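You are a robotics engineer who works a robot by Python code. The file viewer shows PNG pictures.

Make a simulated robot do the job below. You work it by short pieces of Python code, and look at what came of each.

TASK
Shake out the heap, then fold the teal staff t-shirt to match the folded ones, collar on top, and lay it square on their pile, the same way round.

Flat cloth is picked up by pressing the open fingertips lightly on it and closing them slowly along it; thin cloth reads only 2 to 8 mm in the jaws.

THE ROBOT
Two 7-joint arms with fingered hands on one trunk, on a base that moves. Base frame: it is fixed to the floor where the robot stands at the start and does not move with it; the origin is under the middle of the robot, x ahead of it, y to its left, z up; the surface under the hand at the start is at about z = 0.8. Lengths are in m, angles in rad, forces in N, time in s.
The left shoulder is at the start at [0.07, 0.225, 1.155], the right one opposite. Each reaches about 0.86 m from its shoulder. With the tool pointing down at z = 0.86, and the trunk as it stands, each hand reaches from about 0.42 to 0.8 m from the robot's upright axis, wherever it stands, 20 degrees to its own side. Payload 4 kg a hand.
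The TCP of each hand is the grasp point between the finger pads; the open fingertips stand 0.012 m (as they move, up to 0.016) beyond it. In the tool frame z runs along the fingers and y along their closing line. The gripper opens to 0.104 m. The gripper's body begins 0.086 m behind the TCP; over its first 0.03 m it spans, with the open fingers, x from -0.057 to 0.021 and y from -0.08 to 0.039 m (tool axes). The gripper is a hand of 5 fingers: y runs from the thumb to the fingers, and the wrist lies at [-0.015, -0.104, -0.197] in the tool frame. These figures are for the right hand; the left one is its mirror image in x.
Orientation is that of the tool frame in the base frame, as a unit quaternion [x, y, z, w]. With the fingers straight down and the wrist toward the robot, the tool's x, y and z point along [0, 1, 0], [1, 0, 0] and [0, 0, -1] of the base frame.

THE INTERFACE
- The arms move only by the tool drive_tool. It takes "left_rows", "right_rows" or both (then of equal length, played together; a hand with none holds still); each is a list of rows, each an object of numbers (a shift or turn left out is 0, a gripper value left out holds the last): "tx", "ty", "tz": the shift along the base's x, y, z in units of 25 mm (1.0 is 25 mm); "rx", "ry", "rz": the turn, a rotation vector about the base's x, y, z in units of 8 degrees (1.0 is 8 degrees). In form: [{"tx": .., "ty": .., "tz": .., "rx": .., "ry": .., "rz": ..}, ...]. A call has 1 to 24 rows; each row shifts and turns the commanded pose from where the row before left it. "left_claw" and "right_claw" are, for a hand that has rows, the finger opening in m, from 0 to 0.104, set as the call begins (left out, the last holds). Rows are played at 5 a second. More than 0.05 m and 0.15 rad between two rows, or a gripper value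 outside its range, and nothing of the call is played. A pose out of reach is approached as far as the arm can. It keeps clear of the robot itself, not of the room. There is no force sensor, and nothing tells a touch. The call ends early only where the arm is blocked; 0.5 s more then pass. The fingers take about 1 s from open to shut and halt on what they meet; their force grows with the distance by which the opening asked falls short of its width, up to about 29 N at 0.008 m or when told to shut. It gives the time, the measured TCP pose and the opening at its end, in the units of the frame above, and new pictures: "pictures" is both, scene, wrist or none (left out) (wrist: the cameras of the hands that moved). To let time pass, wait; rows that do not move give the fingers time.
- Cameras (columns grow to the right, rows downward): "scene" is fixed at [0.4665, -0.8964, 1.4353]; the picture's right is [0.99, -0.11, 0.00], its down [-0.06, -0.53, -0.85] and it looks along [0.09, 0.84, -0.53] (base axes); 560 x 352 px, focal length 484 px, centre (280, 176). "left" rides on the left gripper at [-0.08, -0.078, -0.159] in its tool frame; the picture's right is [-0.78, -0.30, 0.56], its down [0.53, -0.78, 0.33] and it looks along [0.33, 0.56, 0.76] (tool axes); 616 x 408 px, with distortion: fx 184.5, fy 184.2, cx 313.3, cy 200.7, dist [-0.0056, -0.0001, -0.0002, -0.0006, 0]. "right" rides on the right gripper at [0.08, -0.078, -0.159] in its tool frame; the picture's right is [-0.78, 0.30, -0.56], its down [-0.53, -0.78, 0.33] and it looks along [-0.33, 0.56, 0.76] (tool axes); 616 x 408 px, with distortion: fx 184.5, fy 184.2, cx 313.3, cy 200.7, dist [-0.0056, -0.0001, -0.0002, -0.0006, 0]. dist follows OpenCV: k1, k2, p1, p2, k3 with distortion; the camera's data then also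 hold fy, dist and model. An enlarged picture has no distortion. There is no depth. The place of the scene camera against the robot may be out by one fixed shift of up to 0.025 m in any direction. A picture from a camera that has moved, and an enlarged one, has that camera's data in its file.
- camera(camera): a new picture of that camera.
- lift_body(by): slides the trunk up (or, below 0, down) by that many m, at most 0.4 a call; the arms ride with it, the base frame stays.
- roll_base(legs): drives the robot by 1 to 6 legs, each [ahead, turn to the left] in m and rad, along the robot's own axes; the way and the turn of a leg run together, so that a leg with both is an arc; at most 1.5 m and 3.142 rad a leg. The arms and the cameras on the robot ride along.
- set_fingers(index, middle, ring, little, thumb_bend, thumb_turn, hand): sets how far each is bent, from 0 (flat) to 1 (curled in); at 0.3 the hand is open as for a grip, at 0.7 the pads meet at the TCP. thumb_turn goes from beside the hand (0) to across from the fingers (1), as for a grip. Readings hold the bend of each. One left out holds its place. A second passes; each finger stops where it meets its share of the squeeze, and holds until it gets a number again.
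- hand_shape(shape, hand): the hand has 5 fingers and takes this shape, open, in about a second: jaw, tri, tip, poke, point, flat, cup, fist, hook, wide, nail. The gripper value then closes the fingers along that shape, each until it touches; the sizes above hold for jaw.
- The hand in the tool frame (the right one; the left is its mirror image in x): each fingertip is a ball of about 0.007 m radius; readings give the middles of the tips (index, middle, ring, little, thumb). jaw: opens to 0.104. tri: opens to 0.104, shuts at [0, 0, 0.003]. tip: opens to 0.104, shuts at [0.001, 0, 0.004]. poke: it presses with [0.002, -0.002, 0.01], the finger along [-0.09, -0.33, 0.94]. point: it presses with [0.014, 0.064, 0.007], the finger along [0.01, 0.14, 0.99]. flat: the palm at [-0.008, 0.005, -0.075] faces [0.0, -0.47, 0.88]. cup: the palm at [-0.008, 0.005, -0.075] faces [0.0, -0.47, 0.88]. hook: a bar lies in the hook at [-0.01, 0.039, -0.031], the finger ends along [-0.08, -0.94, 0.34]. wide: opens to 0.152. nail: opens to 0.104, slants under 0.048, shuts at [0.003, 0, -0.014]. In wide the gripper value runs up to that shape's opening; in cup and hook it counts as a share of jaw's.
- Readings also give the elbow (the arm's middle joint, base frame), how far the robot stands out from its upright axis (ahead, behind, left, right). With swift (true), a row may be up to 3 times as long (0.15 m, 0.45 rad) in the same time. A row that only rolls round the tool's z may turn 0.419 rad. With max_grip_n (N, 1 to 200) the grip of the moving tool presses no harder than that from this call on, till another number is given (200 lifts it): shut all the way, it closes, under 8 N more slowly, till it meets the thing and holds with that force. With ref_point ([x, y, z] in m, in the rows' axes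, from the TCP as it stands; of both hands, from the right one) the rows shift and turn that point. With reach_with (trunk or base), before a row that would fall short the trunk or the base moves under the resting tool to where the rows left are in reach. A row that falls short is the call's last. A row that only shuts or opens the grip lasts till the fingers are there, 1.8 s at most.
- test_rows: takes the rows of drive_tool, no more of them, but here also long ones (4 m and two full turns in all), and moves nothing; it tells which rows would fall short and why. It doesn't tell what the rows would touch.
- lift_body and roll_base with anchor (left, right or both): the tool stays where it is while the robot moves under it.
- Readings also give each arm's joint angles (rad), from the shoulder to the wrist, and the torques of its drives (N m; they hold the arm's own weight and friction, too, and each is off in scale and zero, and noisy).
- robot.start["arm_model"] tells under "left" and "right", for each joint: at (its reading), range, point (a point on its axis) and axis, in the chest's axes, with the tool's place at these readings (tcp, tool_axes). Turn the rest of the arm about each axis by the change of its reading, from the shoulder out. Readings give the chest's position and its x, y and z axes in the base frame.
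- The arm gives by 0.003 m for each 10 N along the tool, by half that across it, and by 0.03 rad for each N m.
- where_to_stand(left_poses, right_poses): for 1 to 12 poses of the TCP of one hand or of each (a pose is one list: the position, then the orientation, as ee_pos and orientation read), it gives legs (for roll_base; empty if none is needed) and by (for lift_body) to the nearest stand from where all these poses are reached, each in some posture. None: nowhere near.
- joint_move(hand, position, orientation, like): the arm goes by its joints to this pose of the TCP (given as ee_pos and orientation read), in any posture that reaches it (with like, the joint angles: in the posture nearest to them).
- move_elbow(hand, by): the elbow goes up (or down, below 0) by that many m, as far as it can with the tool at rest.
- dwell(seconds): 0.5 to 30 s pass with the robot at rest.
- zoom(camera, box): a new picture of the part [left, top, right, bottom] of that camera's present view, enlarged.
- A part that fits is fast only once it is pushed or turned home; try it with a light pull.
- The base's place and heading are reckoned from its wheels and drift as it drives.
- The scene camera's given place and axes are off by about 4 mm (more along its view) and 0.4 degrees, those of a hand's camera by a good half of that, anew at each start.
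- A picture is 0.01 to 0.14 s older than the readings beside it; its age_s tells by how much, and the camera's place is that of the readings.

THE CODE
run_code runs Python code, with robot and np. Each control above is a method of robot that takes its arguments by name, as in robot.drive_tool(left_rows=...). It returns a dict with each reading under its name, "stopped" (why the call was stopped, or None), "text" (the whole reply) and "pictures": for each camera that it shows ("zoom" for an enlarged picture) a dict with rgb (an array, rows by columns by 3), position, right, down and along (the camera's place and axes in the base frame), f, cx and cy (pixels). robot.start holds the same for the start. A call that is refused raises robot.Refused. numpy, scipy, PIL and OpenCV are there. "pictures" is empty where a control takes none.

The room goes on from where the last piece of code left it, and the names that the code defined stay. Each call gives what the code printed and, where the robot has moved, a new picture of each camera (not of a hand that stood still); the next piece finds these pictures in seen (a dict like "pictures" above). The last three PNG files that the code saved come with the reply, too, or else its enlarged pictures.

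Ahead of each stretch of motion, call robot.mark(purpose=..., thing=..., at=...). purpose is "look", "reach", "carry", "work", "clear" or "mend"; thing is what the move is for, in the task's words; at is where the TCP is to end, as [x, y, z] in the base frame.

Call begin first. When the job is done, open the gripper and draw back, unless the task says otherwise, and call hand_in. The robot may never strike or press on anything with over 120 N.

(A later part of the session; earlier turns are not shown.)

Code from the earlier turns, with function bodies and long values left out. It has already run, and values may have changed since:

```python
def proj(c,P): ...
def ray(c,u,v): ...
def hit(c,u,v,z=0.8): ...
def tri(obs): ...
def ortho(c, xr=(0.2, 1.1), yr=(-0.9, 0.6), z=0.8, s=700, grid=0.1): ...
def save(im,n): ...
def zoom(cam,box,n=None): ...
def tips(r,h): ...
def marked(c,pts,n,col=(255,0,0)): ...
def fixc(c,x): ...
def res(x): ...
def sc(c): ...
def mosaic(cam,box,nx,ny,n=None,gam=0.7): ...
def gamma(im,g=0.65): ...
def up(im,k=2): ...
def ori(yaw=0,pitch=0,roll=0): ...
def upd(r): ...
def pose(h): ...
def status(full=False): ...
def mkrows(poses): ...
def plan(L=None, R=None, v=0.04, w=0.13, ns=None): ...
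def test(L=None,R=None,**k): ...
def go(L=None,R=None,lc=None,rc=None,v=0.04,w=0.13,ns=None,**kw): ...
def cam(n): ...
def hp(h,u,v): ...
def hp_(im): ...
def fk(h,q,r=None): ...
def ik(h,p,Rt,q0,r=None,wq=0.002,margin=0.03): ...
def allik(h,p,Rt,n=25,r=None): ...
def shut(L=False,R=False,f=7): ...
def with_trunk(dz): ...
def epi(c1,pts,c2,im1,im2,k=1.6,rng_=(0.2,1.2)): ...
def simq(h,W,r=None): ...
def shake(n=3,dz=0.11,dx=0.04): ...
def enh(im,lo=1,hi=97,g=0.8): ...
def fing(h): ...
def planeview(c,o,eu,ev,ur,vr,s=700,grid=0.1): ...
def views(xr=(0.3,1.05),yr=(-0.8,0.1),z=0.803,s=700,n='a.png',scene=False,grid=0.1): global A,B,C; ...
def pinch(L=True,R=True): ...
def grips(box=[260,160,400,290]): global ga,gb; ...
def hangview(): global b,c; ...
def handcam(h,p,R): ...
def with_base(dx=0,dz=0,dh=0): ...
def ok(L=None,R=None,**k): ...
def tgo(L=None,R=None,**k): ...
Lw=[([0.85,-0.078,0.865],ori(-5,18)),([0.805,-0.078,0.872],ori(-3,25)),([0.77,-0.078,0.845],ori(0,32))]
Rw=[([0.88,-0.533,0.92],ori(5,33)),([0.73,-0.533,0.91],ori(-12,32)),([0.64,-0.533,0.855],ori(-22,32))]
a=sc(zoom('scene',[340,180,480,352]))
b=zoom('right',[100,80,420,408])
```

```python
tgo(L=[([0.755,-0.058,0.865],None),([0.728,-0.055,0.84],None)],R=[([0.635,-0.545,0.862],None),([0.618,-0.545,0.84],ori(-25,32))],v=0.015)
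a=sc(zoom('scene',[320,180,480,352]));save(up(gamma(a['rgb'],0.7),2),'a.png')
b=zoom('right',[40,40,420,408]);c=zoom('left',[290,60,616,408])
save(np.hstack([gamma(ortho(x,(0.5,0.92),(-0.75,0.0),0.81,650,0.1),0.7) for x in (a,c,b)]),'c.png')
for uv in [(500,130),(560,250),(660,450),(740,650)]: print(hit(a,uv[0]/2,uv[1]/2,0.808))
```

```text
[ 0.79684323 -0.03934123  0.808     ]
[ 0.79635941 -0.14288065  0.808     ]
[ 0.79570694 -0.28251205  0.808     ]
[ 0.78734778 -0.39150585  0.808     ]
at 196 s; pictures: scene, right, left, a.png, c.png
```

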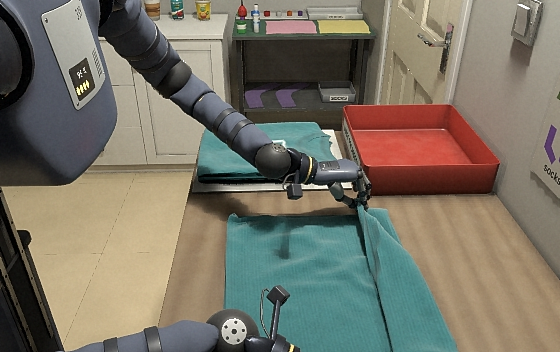

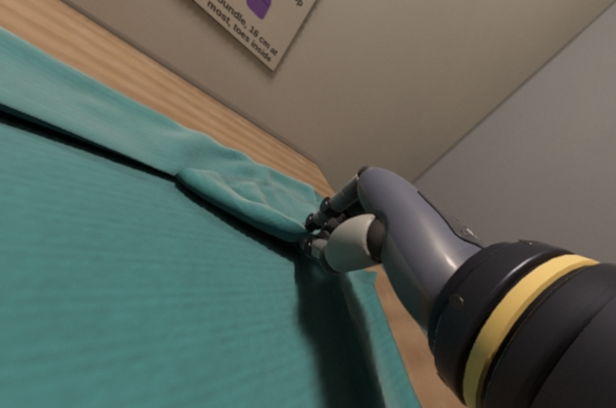

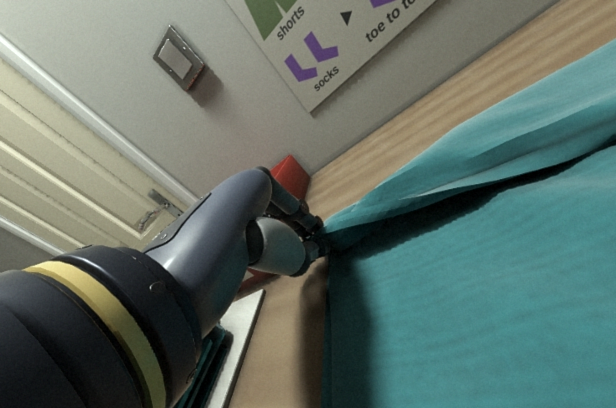

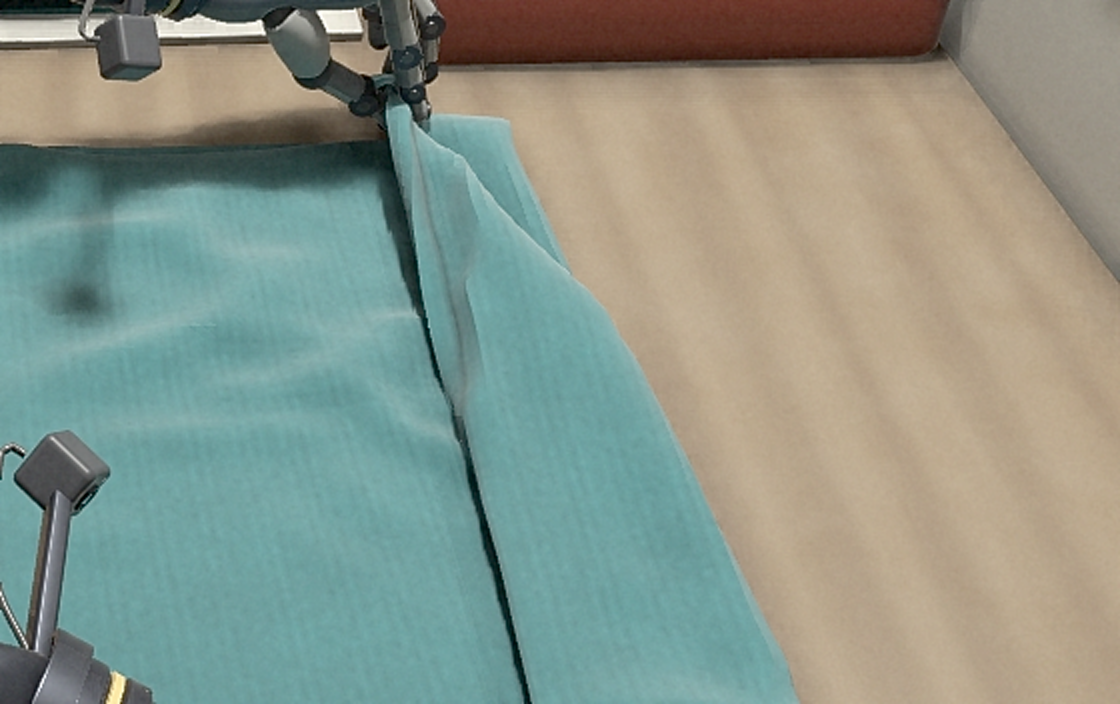

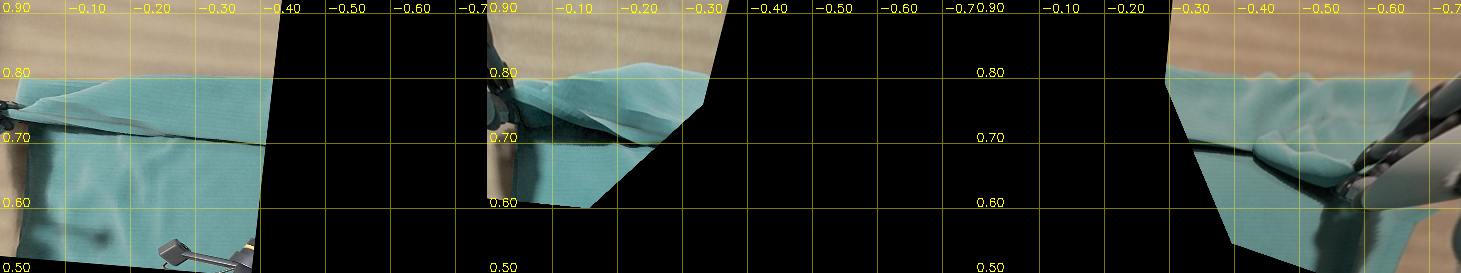

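```python
robot.mark(purpose='clear',thing='teal staff t-shirt: far side',at=[0.57,-0.53,0.92])
tgo(L=[([0.726,-0.055,0.835],None),(None,None),([0.70,-0.055,0.845],None),([0.66,-0.06,0.92],ori(-5,20))],R=[([0.616,-0.545,0.835],None),(None,None),([0.592,-0.535,0.845],None),([0.57,-0.53,0.92],ori(-15,15))],lc=0.04,rc=0.04,ns=[1,2,2,0],v=0.035)
robot.mark(purpose='reach',thing='teal staff t-shirt: near sleeve and hem corner',at=[0.35,-0.52,0.8125])
tgo(L=[([0.56,-0.06,1.04],ori(-15,0))],R=[([0.50,-0.53,1.04],ori(0,0))],lc=0.07,rc=0.07,v=0.045)
upd(robot.roll_base(legs=[[-0.08,0]]))
upd(robot.lift_body(by=0.07))
status();views(xr=(0.2,0.9),yr=(-0.8,0.05),s=800)
```

```text
right hand would fall short: row 3, 4 (row 3: joint 4 at its end (1 is at the shoulder); short by 0.008 m and 0.017 rad; the last pose is in reach with the trunk moved by 0.05 m; with reach_with the robot looks for a place from which the rows are in reach)
left fingertips at the last pose, as now bent (base frame): [[0.585, -0.073, 1.036], [0.589, -0.057, 1.036], [0.595, -0.04, 1.04], [0.599, -0.026, 1.052], [0.533, -0.053, 1.036]]
right fingertips at the last pose, as now bent (base frame): [[0.527, -0.524, 1.036], [0.527, -0.541, 1.036], [0.528, -0.557, 1.041], [0.53, -0.573, 1.054], [0.472, -0.53, 1.037]]
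Traceback (most recent call last):
  File "code71", line 5, in <module>
    tgo(L=[([0.56,-0.06,1.04],ori(-15,0))],R=[([0.50,-0.53,1.04],ori(0,0))],lc=0.07,rc=0.07,v=0.045)
    ~~~^^^^^^^^^^^^^^^^^^^^^^^^^^^^^^^^^^^^^^^^^^^^^^^^^^^^^^^^^^^^^^^^^^^^^^^^^^^^^^^^^^^^^^^^^^^^^
  File "code66", line 10, in tgo
    assert ok(L,R),'not in reach'
           ~~^^^^^
AssertionError: not in reach
at 199 s; pictures: scene, right, left
```

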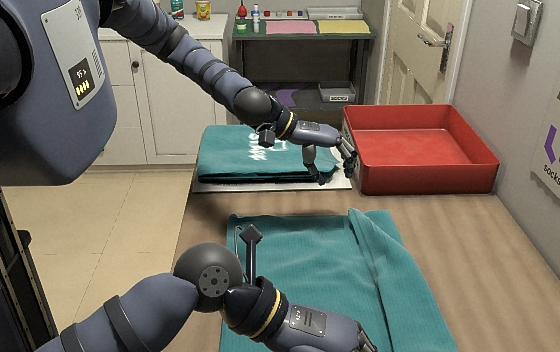

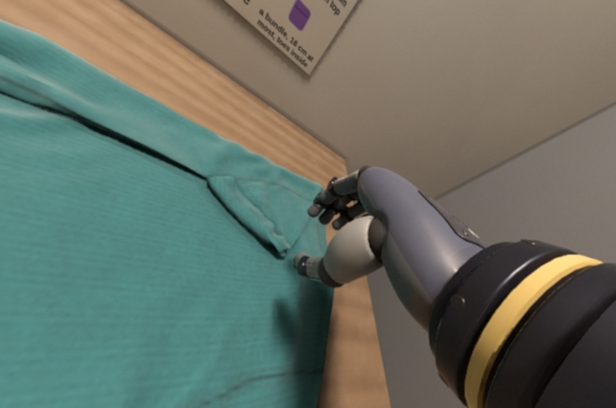

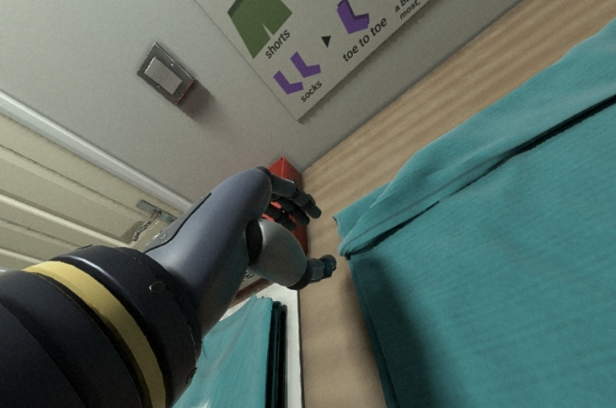

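```python
upd(robot.lift_body(by=0.09))
upd(robot.roll_base(legs=[[-0.08,0]]))
tgo(L=[([0.52,-0.06,1.03],ori(-15,0))],R=[([0.45,-0.53,1.03],ori(0,-10))],lc=0.07,rc=0.07,v=0.045)
status();views(xr=(0.2,0.9),yr=(-0.8,0.05),s=800)
```

```text
left [ 0.518 -0.059  1.031] ypr [-15.   0.   0.] gap 0.0724 elb [0.267, 0.25, 1.267] q [ 0.48  1.15 -0.99  2.26  0.46 -1.08  1.  ]
right [ 0.448 -0.53   1.031] ypr [  0. -10.  -0.] gap 0.0702 elb [0.126, -0.686, 1.133] q [ 0.01  0.67 -0.25  2.28  0.48 -1.57  0.5 ]
t 203.4 base [0.0726, -0.2541, -0.085] chest [0.0715, -0.2538, 1.3946] out [0.5, 0.27, 0.59, 0.5]
at 203 s; pictures: scene, right, left, a.png
```

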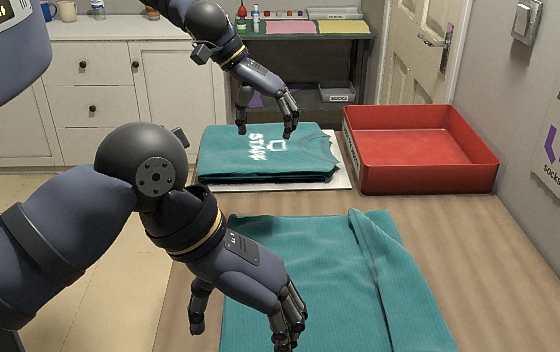

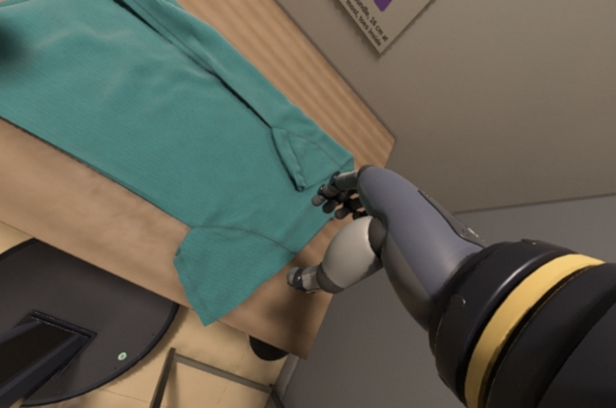

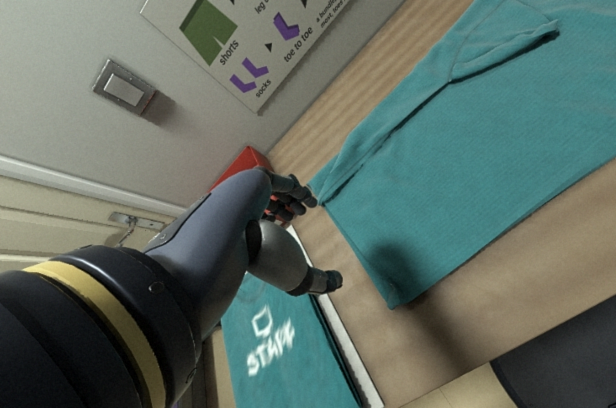

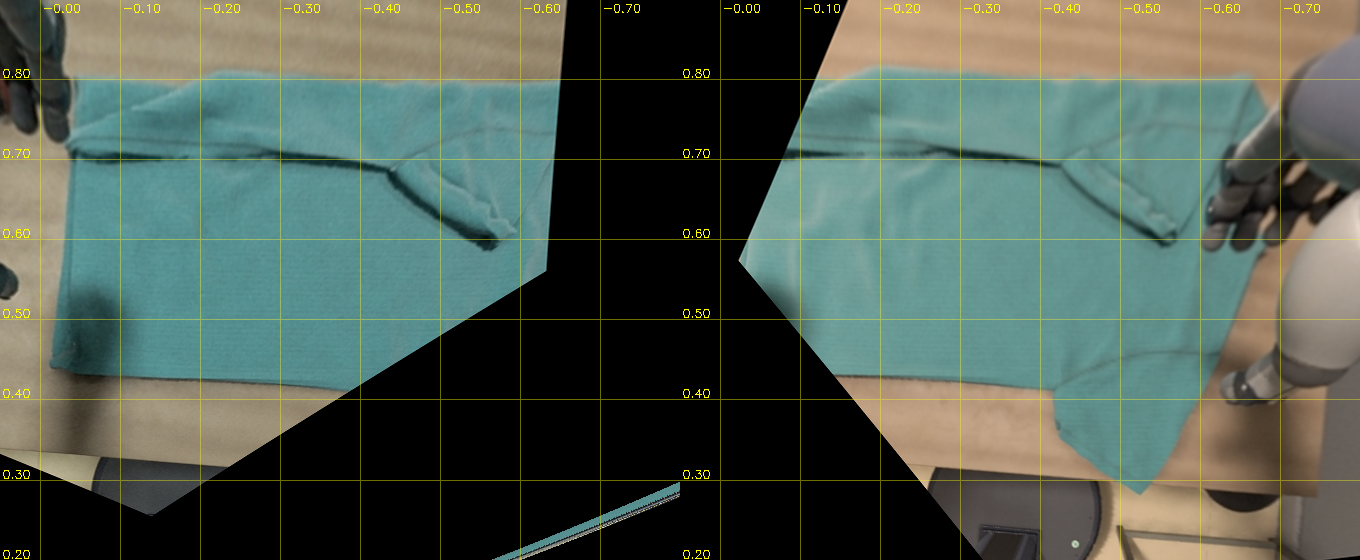

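```python
a=zoom('left',[320,220,470,340]);b=zoom('right',[150,200,320,345])
save(np.hstack([gamma(ortho(a,(0.38,0.58),(-0.18,0.03),0.804,2500,0.05),0.6),gamma(ortho(b,(0.26,0.46),(-0.64,-0.39),0.804,2500,0.05),0.6)]),'a.png')
for yw in(-35,-20,0):
    simq('right',[([0.332,-0.497,0.8125],ori(yw,0))])
    print(ok(R=[([0.34,-0.497,0.87],ori(yw,0)),([0.332,-0.497,0.8125],None)]))
simq('left',[([0.452,-0.048,0.8125],ori(-5,0))])
```

```text
Traceback (most recent call last):
  File "code73", line 3, in <module>
    save(np.hstack([gamma(ortho(a,(0.38,0.58),(-0.18,0.03),0.804,2500,0.05),0.6),gamma(ortho(b,(0.26,0.46),(-0.64,-0.39),0.804,2500,0.05),0.6)]),'a.png')
         ~~~~~~~~~^^^^^^^^^^^^^^^^^^^^^^^^^^^^^^^^^^^^^^^^^^^^^^^^^^^^^^^^^^^^^^^^^^^^^^^^^^^^^^^^^^^^^^^^^^^^^^^^^^^^^^^^^^^^^^^^^^^^^^^^^^^^^^
ValueError: all the input array dimensions except for the concatenation axis must match exactly, but along dimension 0, the array at index 0 has size 499 and the array at index 1 has size 500
at 203 s; pictures: 273_zoom.png, 274_zoom.png
```

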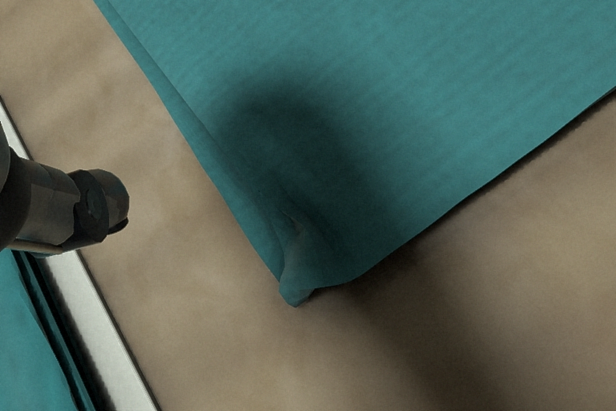

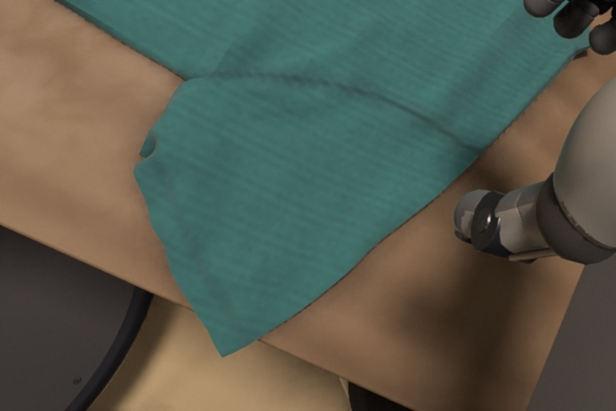

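```python
def hs(ims):
    h=min(i.shape[0] for i in ims);return np.hstack([i[:h] for i in ims])
save(hs([gamma(ortho(a,(0.38,0.58),(-0.18,0.03),0.804,2500,0.05),0.6),gamma(ortho(b,(0.26,0.46),(-0.64,-0.39),0.804,2500,0.05),0.6)]),'a.png')
for yw in(-35,-20,0):
    simq('right',[([0.332,-0.497,0.8125],ori(yw,0))])
    print(ok(R=[([0.34,-0.497,0.87],ori(yw,0)),([0.332,-0.497,0.8125],None)]))
simq('left',[([0.452,-0.048,0.8125],ori(-5,0))])
```

```text
right [ 0.332  -0.497   0.8125] [-0.55  0.27 -0.37  1.91 -0.61 -1.    1.24] err 0.0 elb [-0.04 -0.55  1.11]
True
right [ 0.332  -0.497   0.8125] [-0.59  0.33 -0.32  1.92 -0.47 -0.82  0.98] err 0.0 elb [-0.05 -0.57  1.12]
True
right [ 0.332  -0.497   0.8125] [-0.58  0.46 -0.32  1.92 -0.18 -0.64  0.61] err 0.0 elb [-0.04 -0.61  1.14]
True
left [ 0.452  -0.048   0.8125] [ 0.07  0.87 -1.06  1.8  -0.22 -0.83  1.4 ] err 0.0 elb [0.21 0.2  1.17]
at 203 s; pictures: scene, a.png
```

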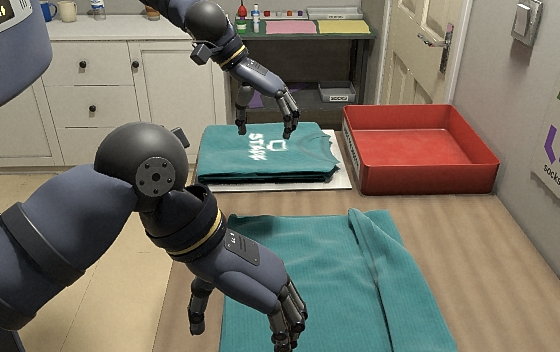

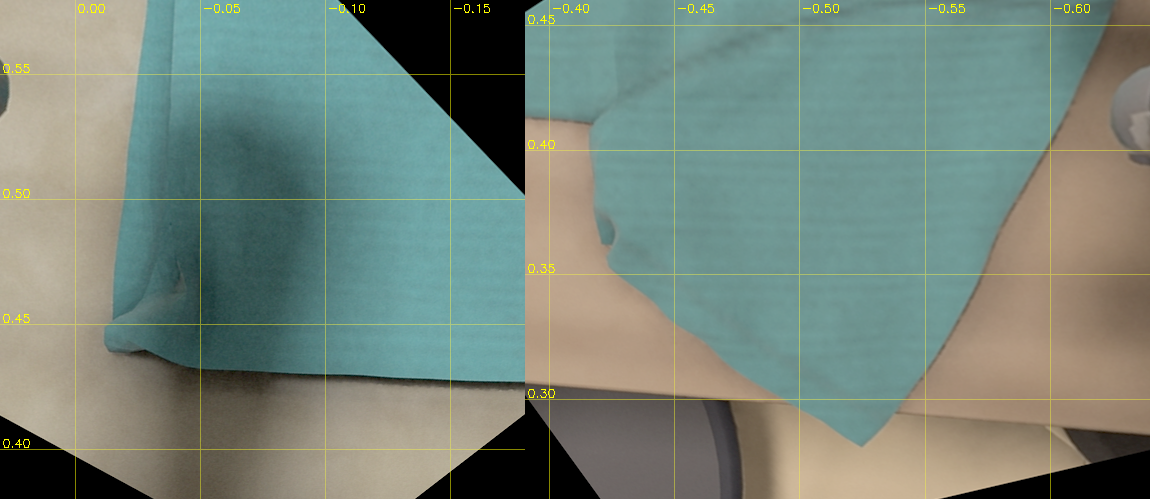

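```python
robot.mark(purpose='reach',thing='teal staff t-shirt: near sleeve and hem corner',at=[0.335,-0.485,0.8125])
tgo(L=[([0.448,-0.054,0.85],ori(-3,0)),([0.448,-0.054,0.8125],None)],R=[([0.338,-0.485,0.86],ori(-35,0)),([0.335,-0.485,0.8125],None)],lc=0.06,rc=0.055,v=[0.04,0.016]);status()
pinch();grips()
```

```text
left [ 0.448 -0.054  0.814] ypr [-3.  0. -0.] gap 0.0614 elb [0.209, 0.198, 1.167] q [ 0.08  0.86 -1.08  1.82 -0.25 -0.88  1.45]
right [ 0.336 -0.485  0.813] ypr [-35.   0.   0.] gap 0.0548 elb [-0.031, -0.551, 1.109] q [-0.53  0.27 -0.41  1.9  -0.63 -1.02  1.27]
t 205.7 base [0.0726, -0.2541, -0.085] chest [0.0708, -0.2538, 1.3949] out [0.43, 0.27, 0.54, 0.37]
gaps 0.0229 0.0202 t 207.3
left gap 0.0 [0.69, 0.7, 0.71, 0.72, 0.7, 1.0] [[-0.0056, 0.0038, 0.0054], [0.0107, 0.0048, 0.0037], [0.0277, 0.0002, 0.0009], [0.0431, 0.0022, -0.0117], [-0.0002, -0.0109, 0.0038]] pos [0.4486, -0.0548, 0.8147]
right gap 0.0 [0.66, 0.7, 0.72, 0.72, 0.7, 1.0] [[0.0061, 0.0066, 0.005], [-0.0111, 0.006, 0.005], [-0.0281, 0.0, 0.0013], [-0.043, 0.0011, -0.0118], [-0.0003, -0.009, 0.0052]] pos [0.3362, -0.4852, 0.8146]
at 209 s; pictures: scene, right, left, g.png
```

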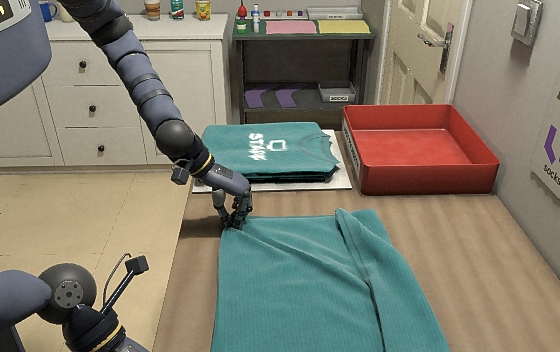

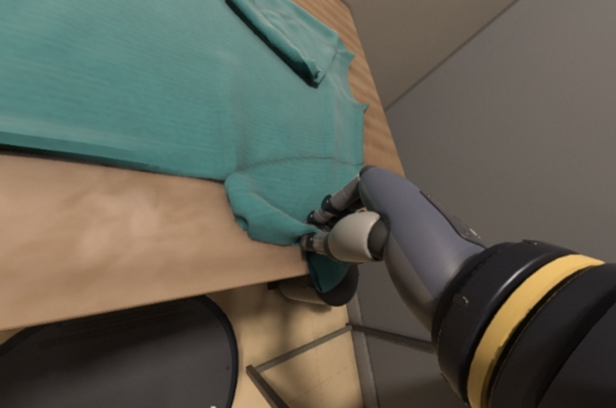

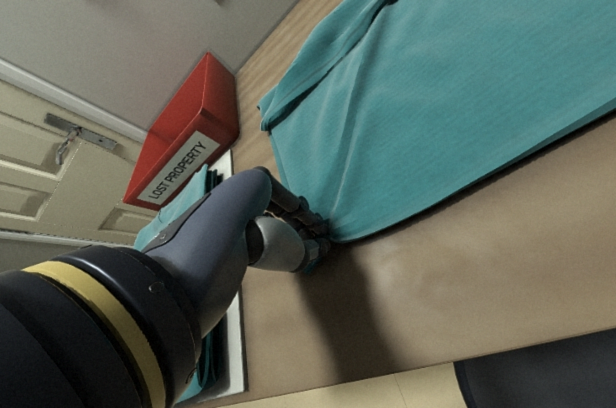

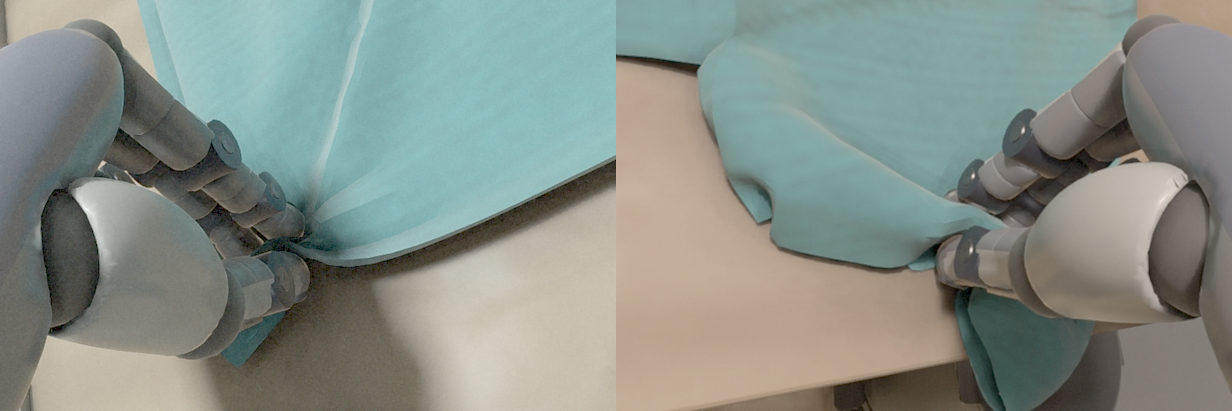

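```python
views(xr=(0.28,0.88),yr=(-0.78,0.03),s=600,scene=True,z=0.806)
a=sc(zoom('scene',[200,190,480,352]));save(up(gamma(a['rgb'],0.7),2),'b.png')
save(gamma(ortho(a,(0.36,0.86),(-0.45,0.03),0.806,1500,0.05),0.7),'c.png')
```

```text
at 209 s; pictures: a.png, b.png, c.png
```

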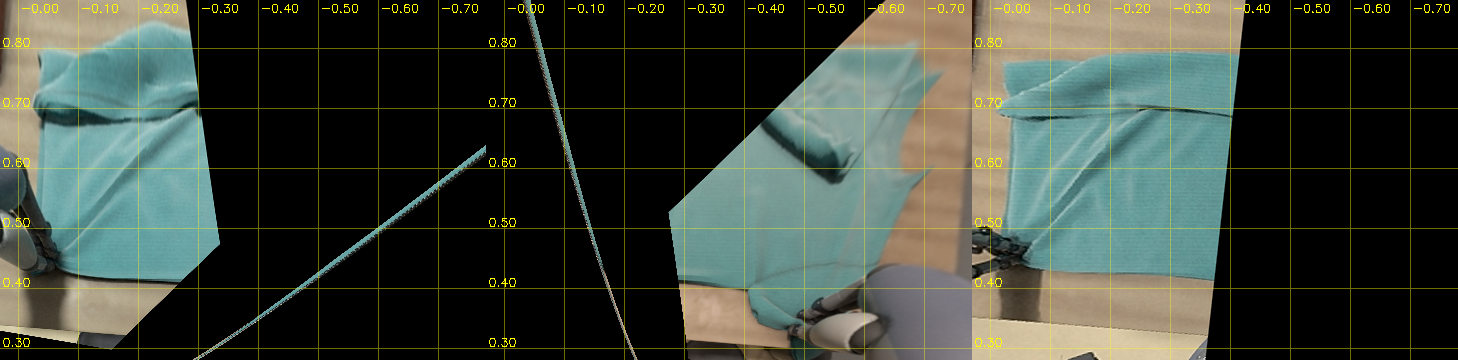

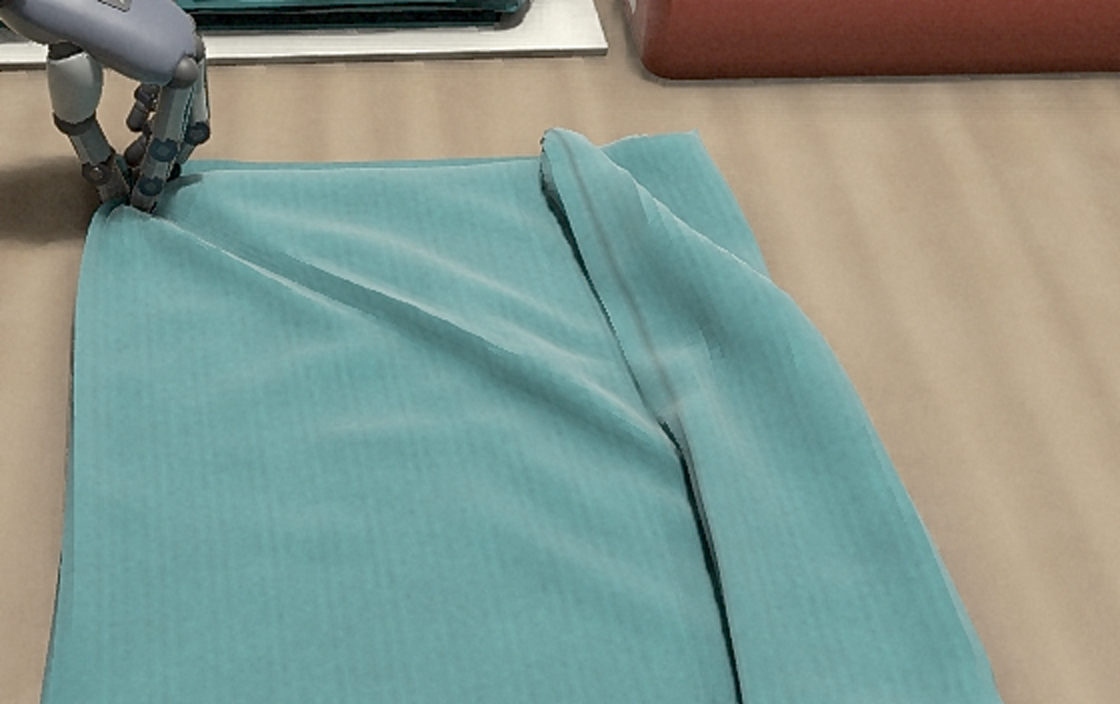

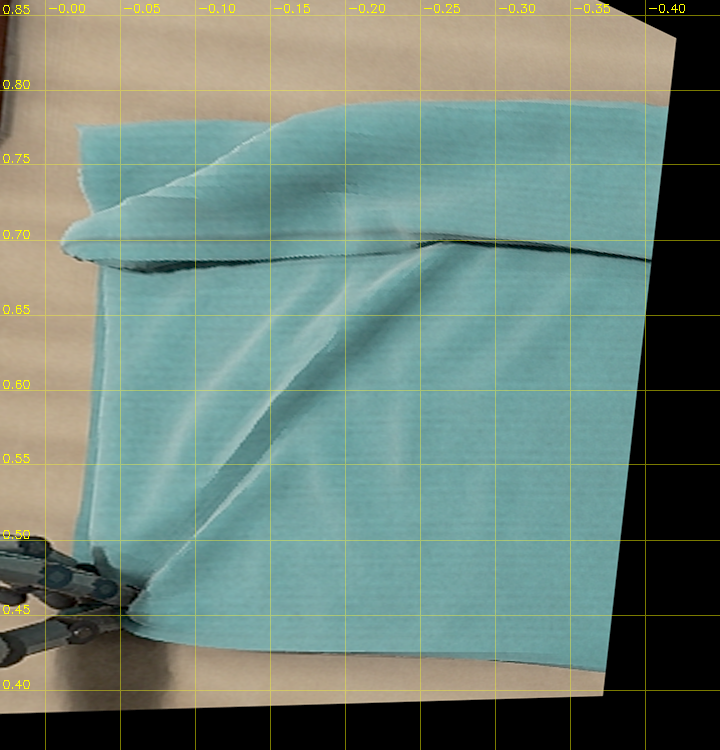

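```python
robot.mark(purpose='work',thing='teal staff t-shirt: fold the near side in',at=[0.685,-0.495,0.85])
Lw=[(None,None),([0.46,-0.05,0.84],None),([0.495,-0.042,0.862],ori(-3,-8)),([0.545,-0.04,0.862],ori(0,-18)),([0.572,-0.04,0.84],ori(0,-25))]
Rw=[(None,None),([0.36,-0.488,0.86],ori(-30,0)),([0.47,-0.495,0.91],ori(-10,-5)),([0.61,-0.497,0.905],ori(15,-10)),([0.675,-0.497,0.858],ori(30,-15))]
tgo(L=Lw,R=Rw,lc=0,rc=0,max_grip_n=200,ns=[2,0,0,0,0],v=0.025)
status();views(xr=(0.4,0.88),yr=(-0.78,0.03),s=600,scene=True,z=0.808)
a=sc(zoom('scene',[220,170,480,352]));save(up(gamma(a['rgb'],0.7),2),'b.png')
```

```text
left [ 0.571 -0.04   0.839] ypr [  0. -25.   0.] gap 0.0 elb [0.335, 0.149, 1.183] q [ 0.61  0.7  -1.13  1.37  0.76 -1.06  0.78]
right [ 0.673 -0.497  0.856] ypr [ 30. -15.  -0.] gap 0.0 elb [0.344, -0.567, 1.165] q [ 0.74  0.22 -0.65  0.73  0.75 -0.98 -0.44]
t 213.4 base [0.0726, -0.2541, -0.085] chest [0.0705, -0.2541, 1.3946] out [0.69, 0.27, 0.5, 0.36]
at 214 s; pictures: scene, right, left, a.png, b.png
```

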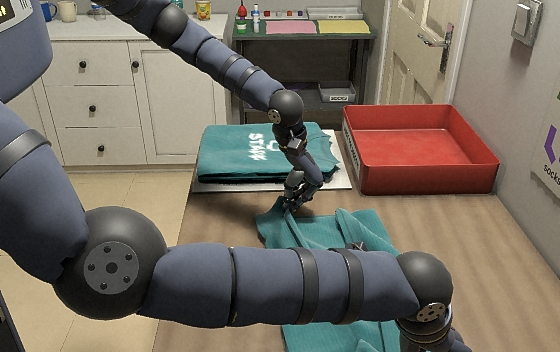

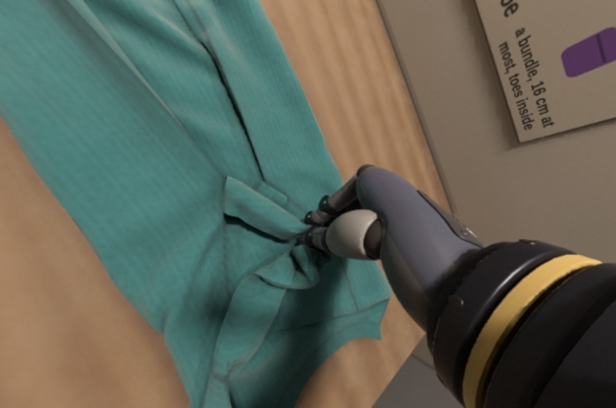

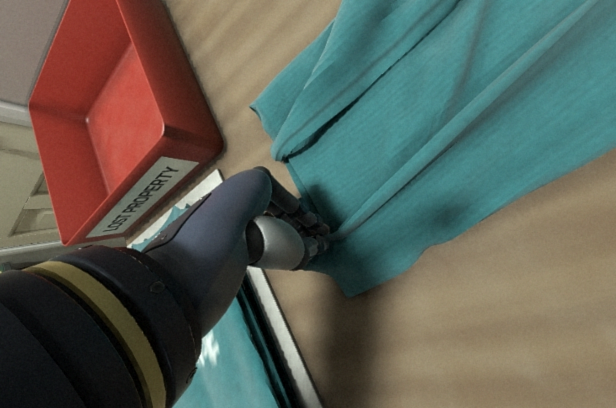

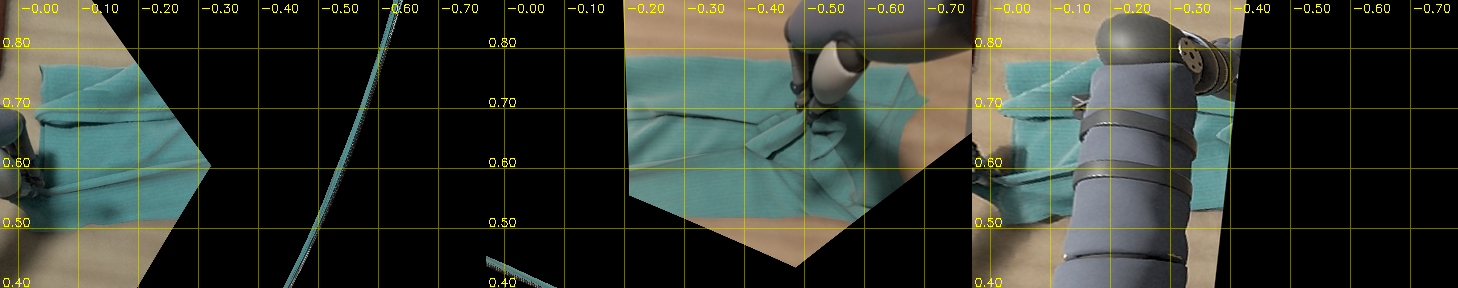

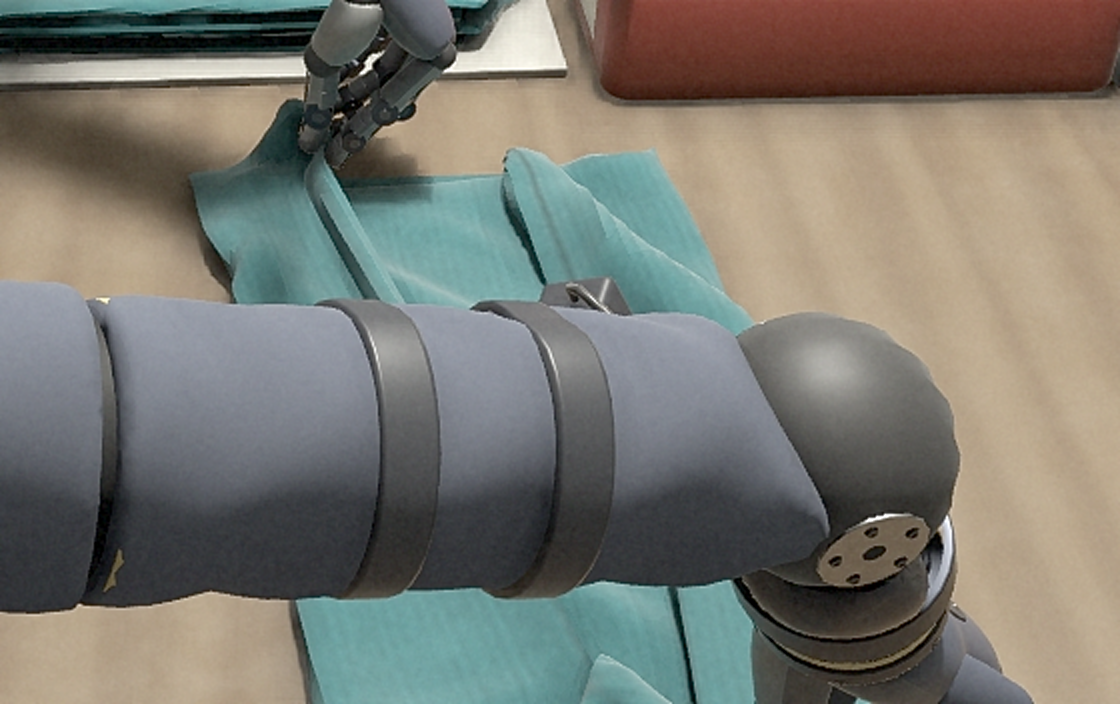

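```python
b=zoom('right',[120,150,420,408]);save(up(gamma(b['rgb'],0.6),2),'b.png')
save(gamma(ortho(b,(0.46,0.82),(-0.76,-0.3),0.81,1800,0.05),0.7),'c.png')
```

```text
at 214 s; pictures: b.png, c.png
```

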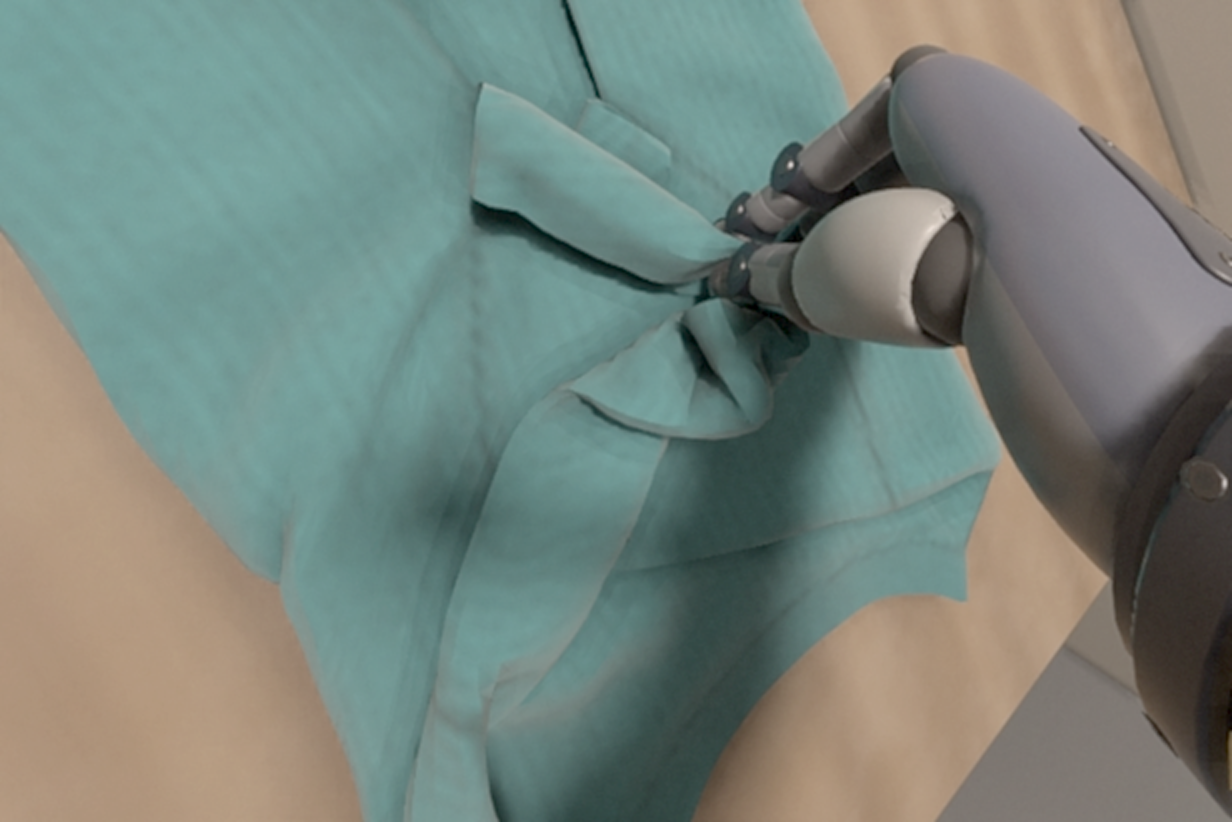

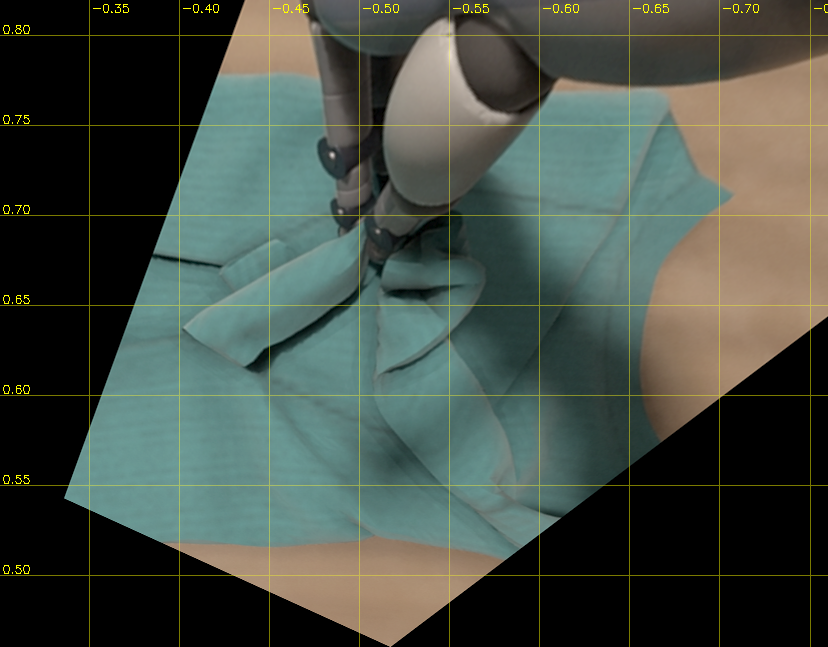

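```python
Lw=[([0.582,-0.04,0.828],None)];Rw=[([0.69,-0.497,0.842],None)]
tgo(L=Lw,R=Rw,v=0.012)
robot.mark(purpose='clear',thing='teal staff t-shirt: near side',at=[0.66,-0.56,1.0])
Lw=[(None,None),([0.62,-0.04,0.834],None),([0.62,-0.05,0.90],ori(-5,-15)),([0.56,-0.12,1.05],ori(-30,0))]
Rw=[(None,None),([0.725,-0.49,0.85],ori(30,-8)),([0.715,-0.50,0.92],ori(30,-5)),([0.62,-0.60,1.05],ori(30,0))]
tgo(L=Lw,R=Rw,lc=0.03,rc=0.03,ns=[2,3,0,0],v=0.04)
status();views(xr=(0.42,0.88),yr=(-0.78,0.03),s=800,z=0.808,grid=0.05)
```

```text
left [ 0.559 -0.12   1.05 ] ypr [-30.  -0.   0.] gap 0.0319 elb [0.322, 0.214, 1.249] q [ 0.71  0.98 -1.06  2.12  0.68 -1.07  0.67]
right [ 0.62 -0.6   1.05] ypr [31.  0. -0.] gap 0.031 elb [0.25, -0.635, 1.13] q [ 0.43  0.44 -0.    1.59  0.79 -1.46 -0.55]
t 219.7 base [0.0726, -0.2541, -0.085] chest [0.0705, -0.2543, 1.3939] out [0.64, 0.27, 0.56, 0.43]
at 220 s; pictures: scene, right, left, a.png
```

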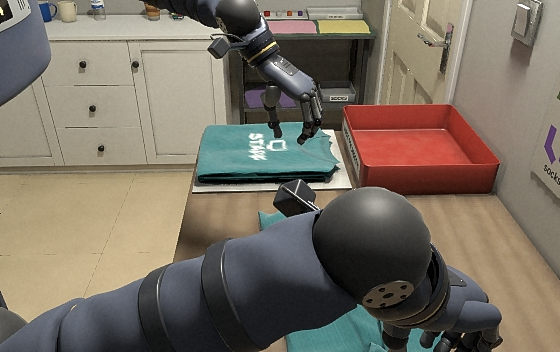

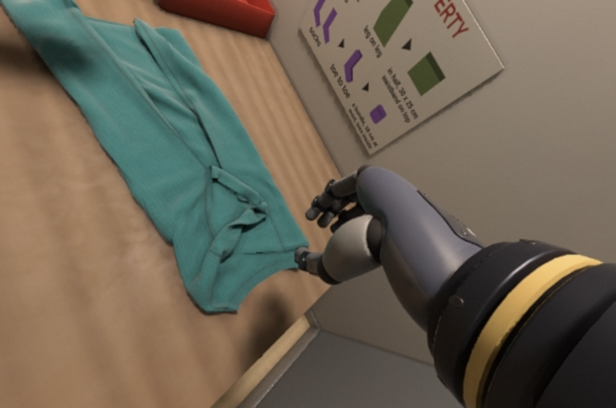

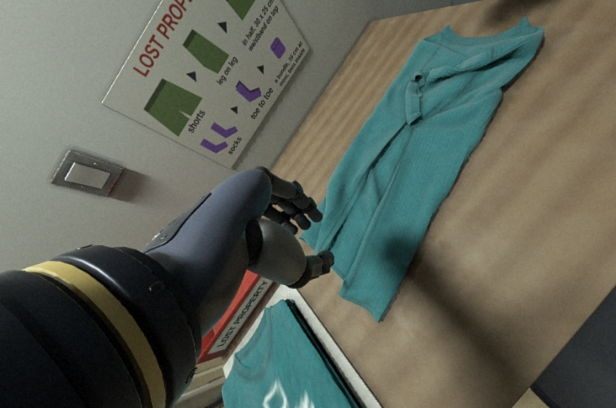

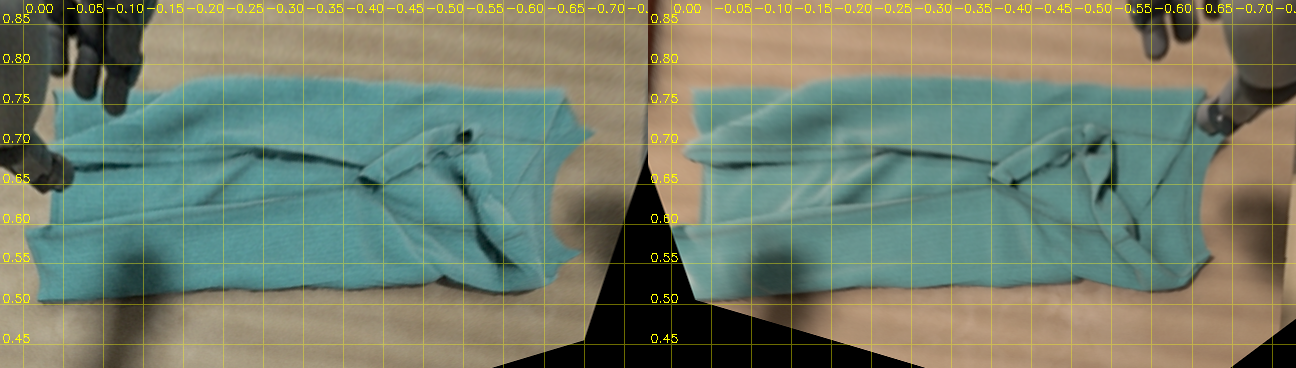

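```python
b=zoom('right',[160,145,330,330]);save(up(gamma(b['rgb'],0.7),2),'b.png')
c=zoom('left',[385,5,560,150]);save(up(gamma(c['rgb'],0.6),1.8),'a.png')
save(hs([gamma(ortho(x,(0.48,0.81),(-0.74,-0.36),0.81,1700,0.05),0.7) for x in (c,b)]),'c.png')
```

```text
at 220 s; pictures: b.png, a.png, c.png
```

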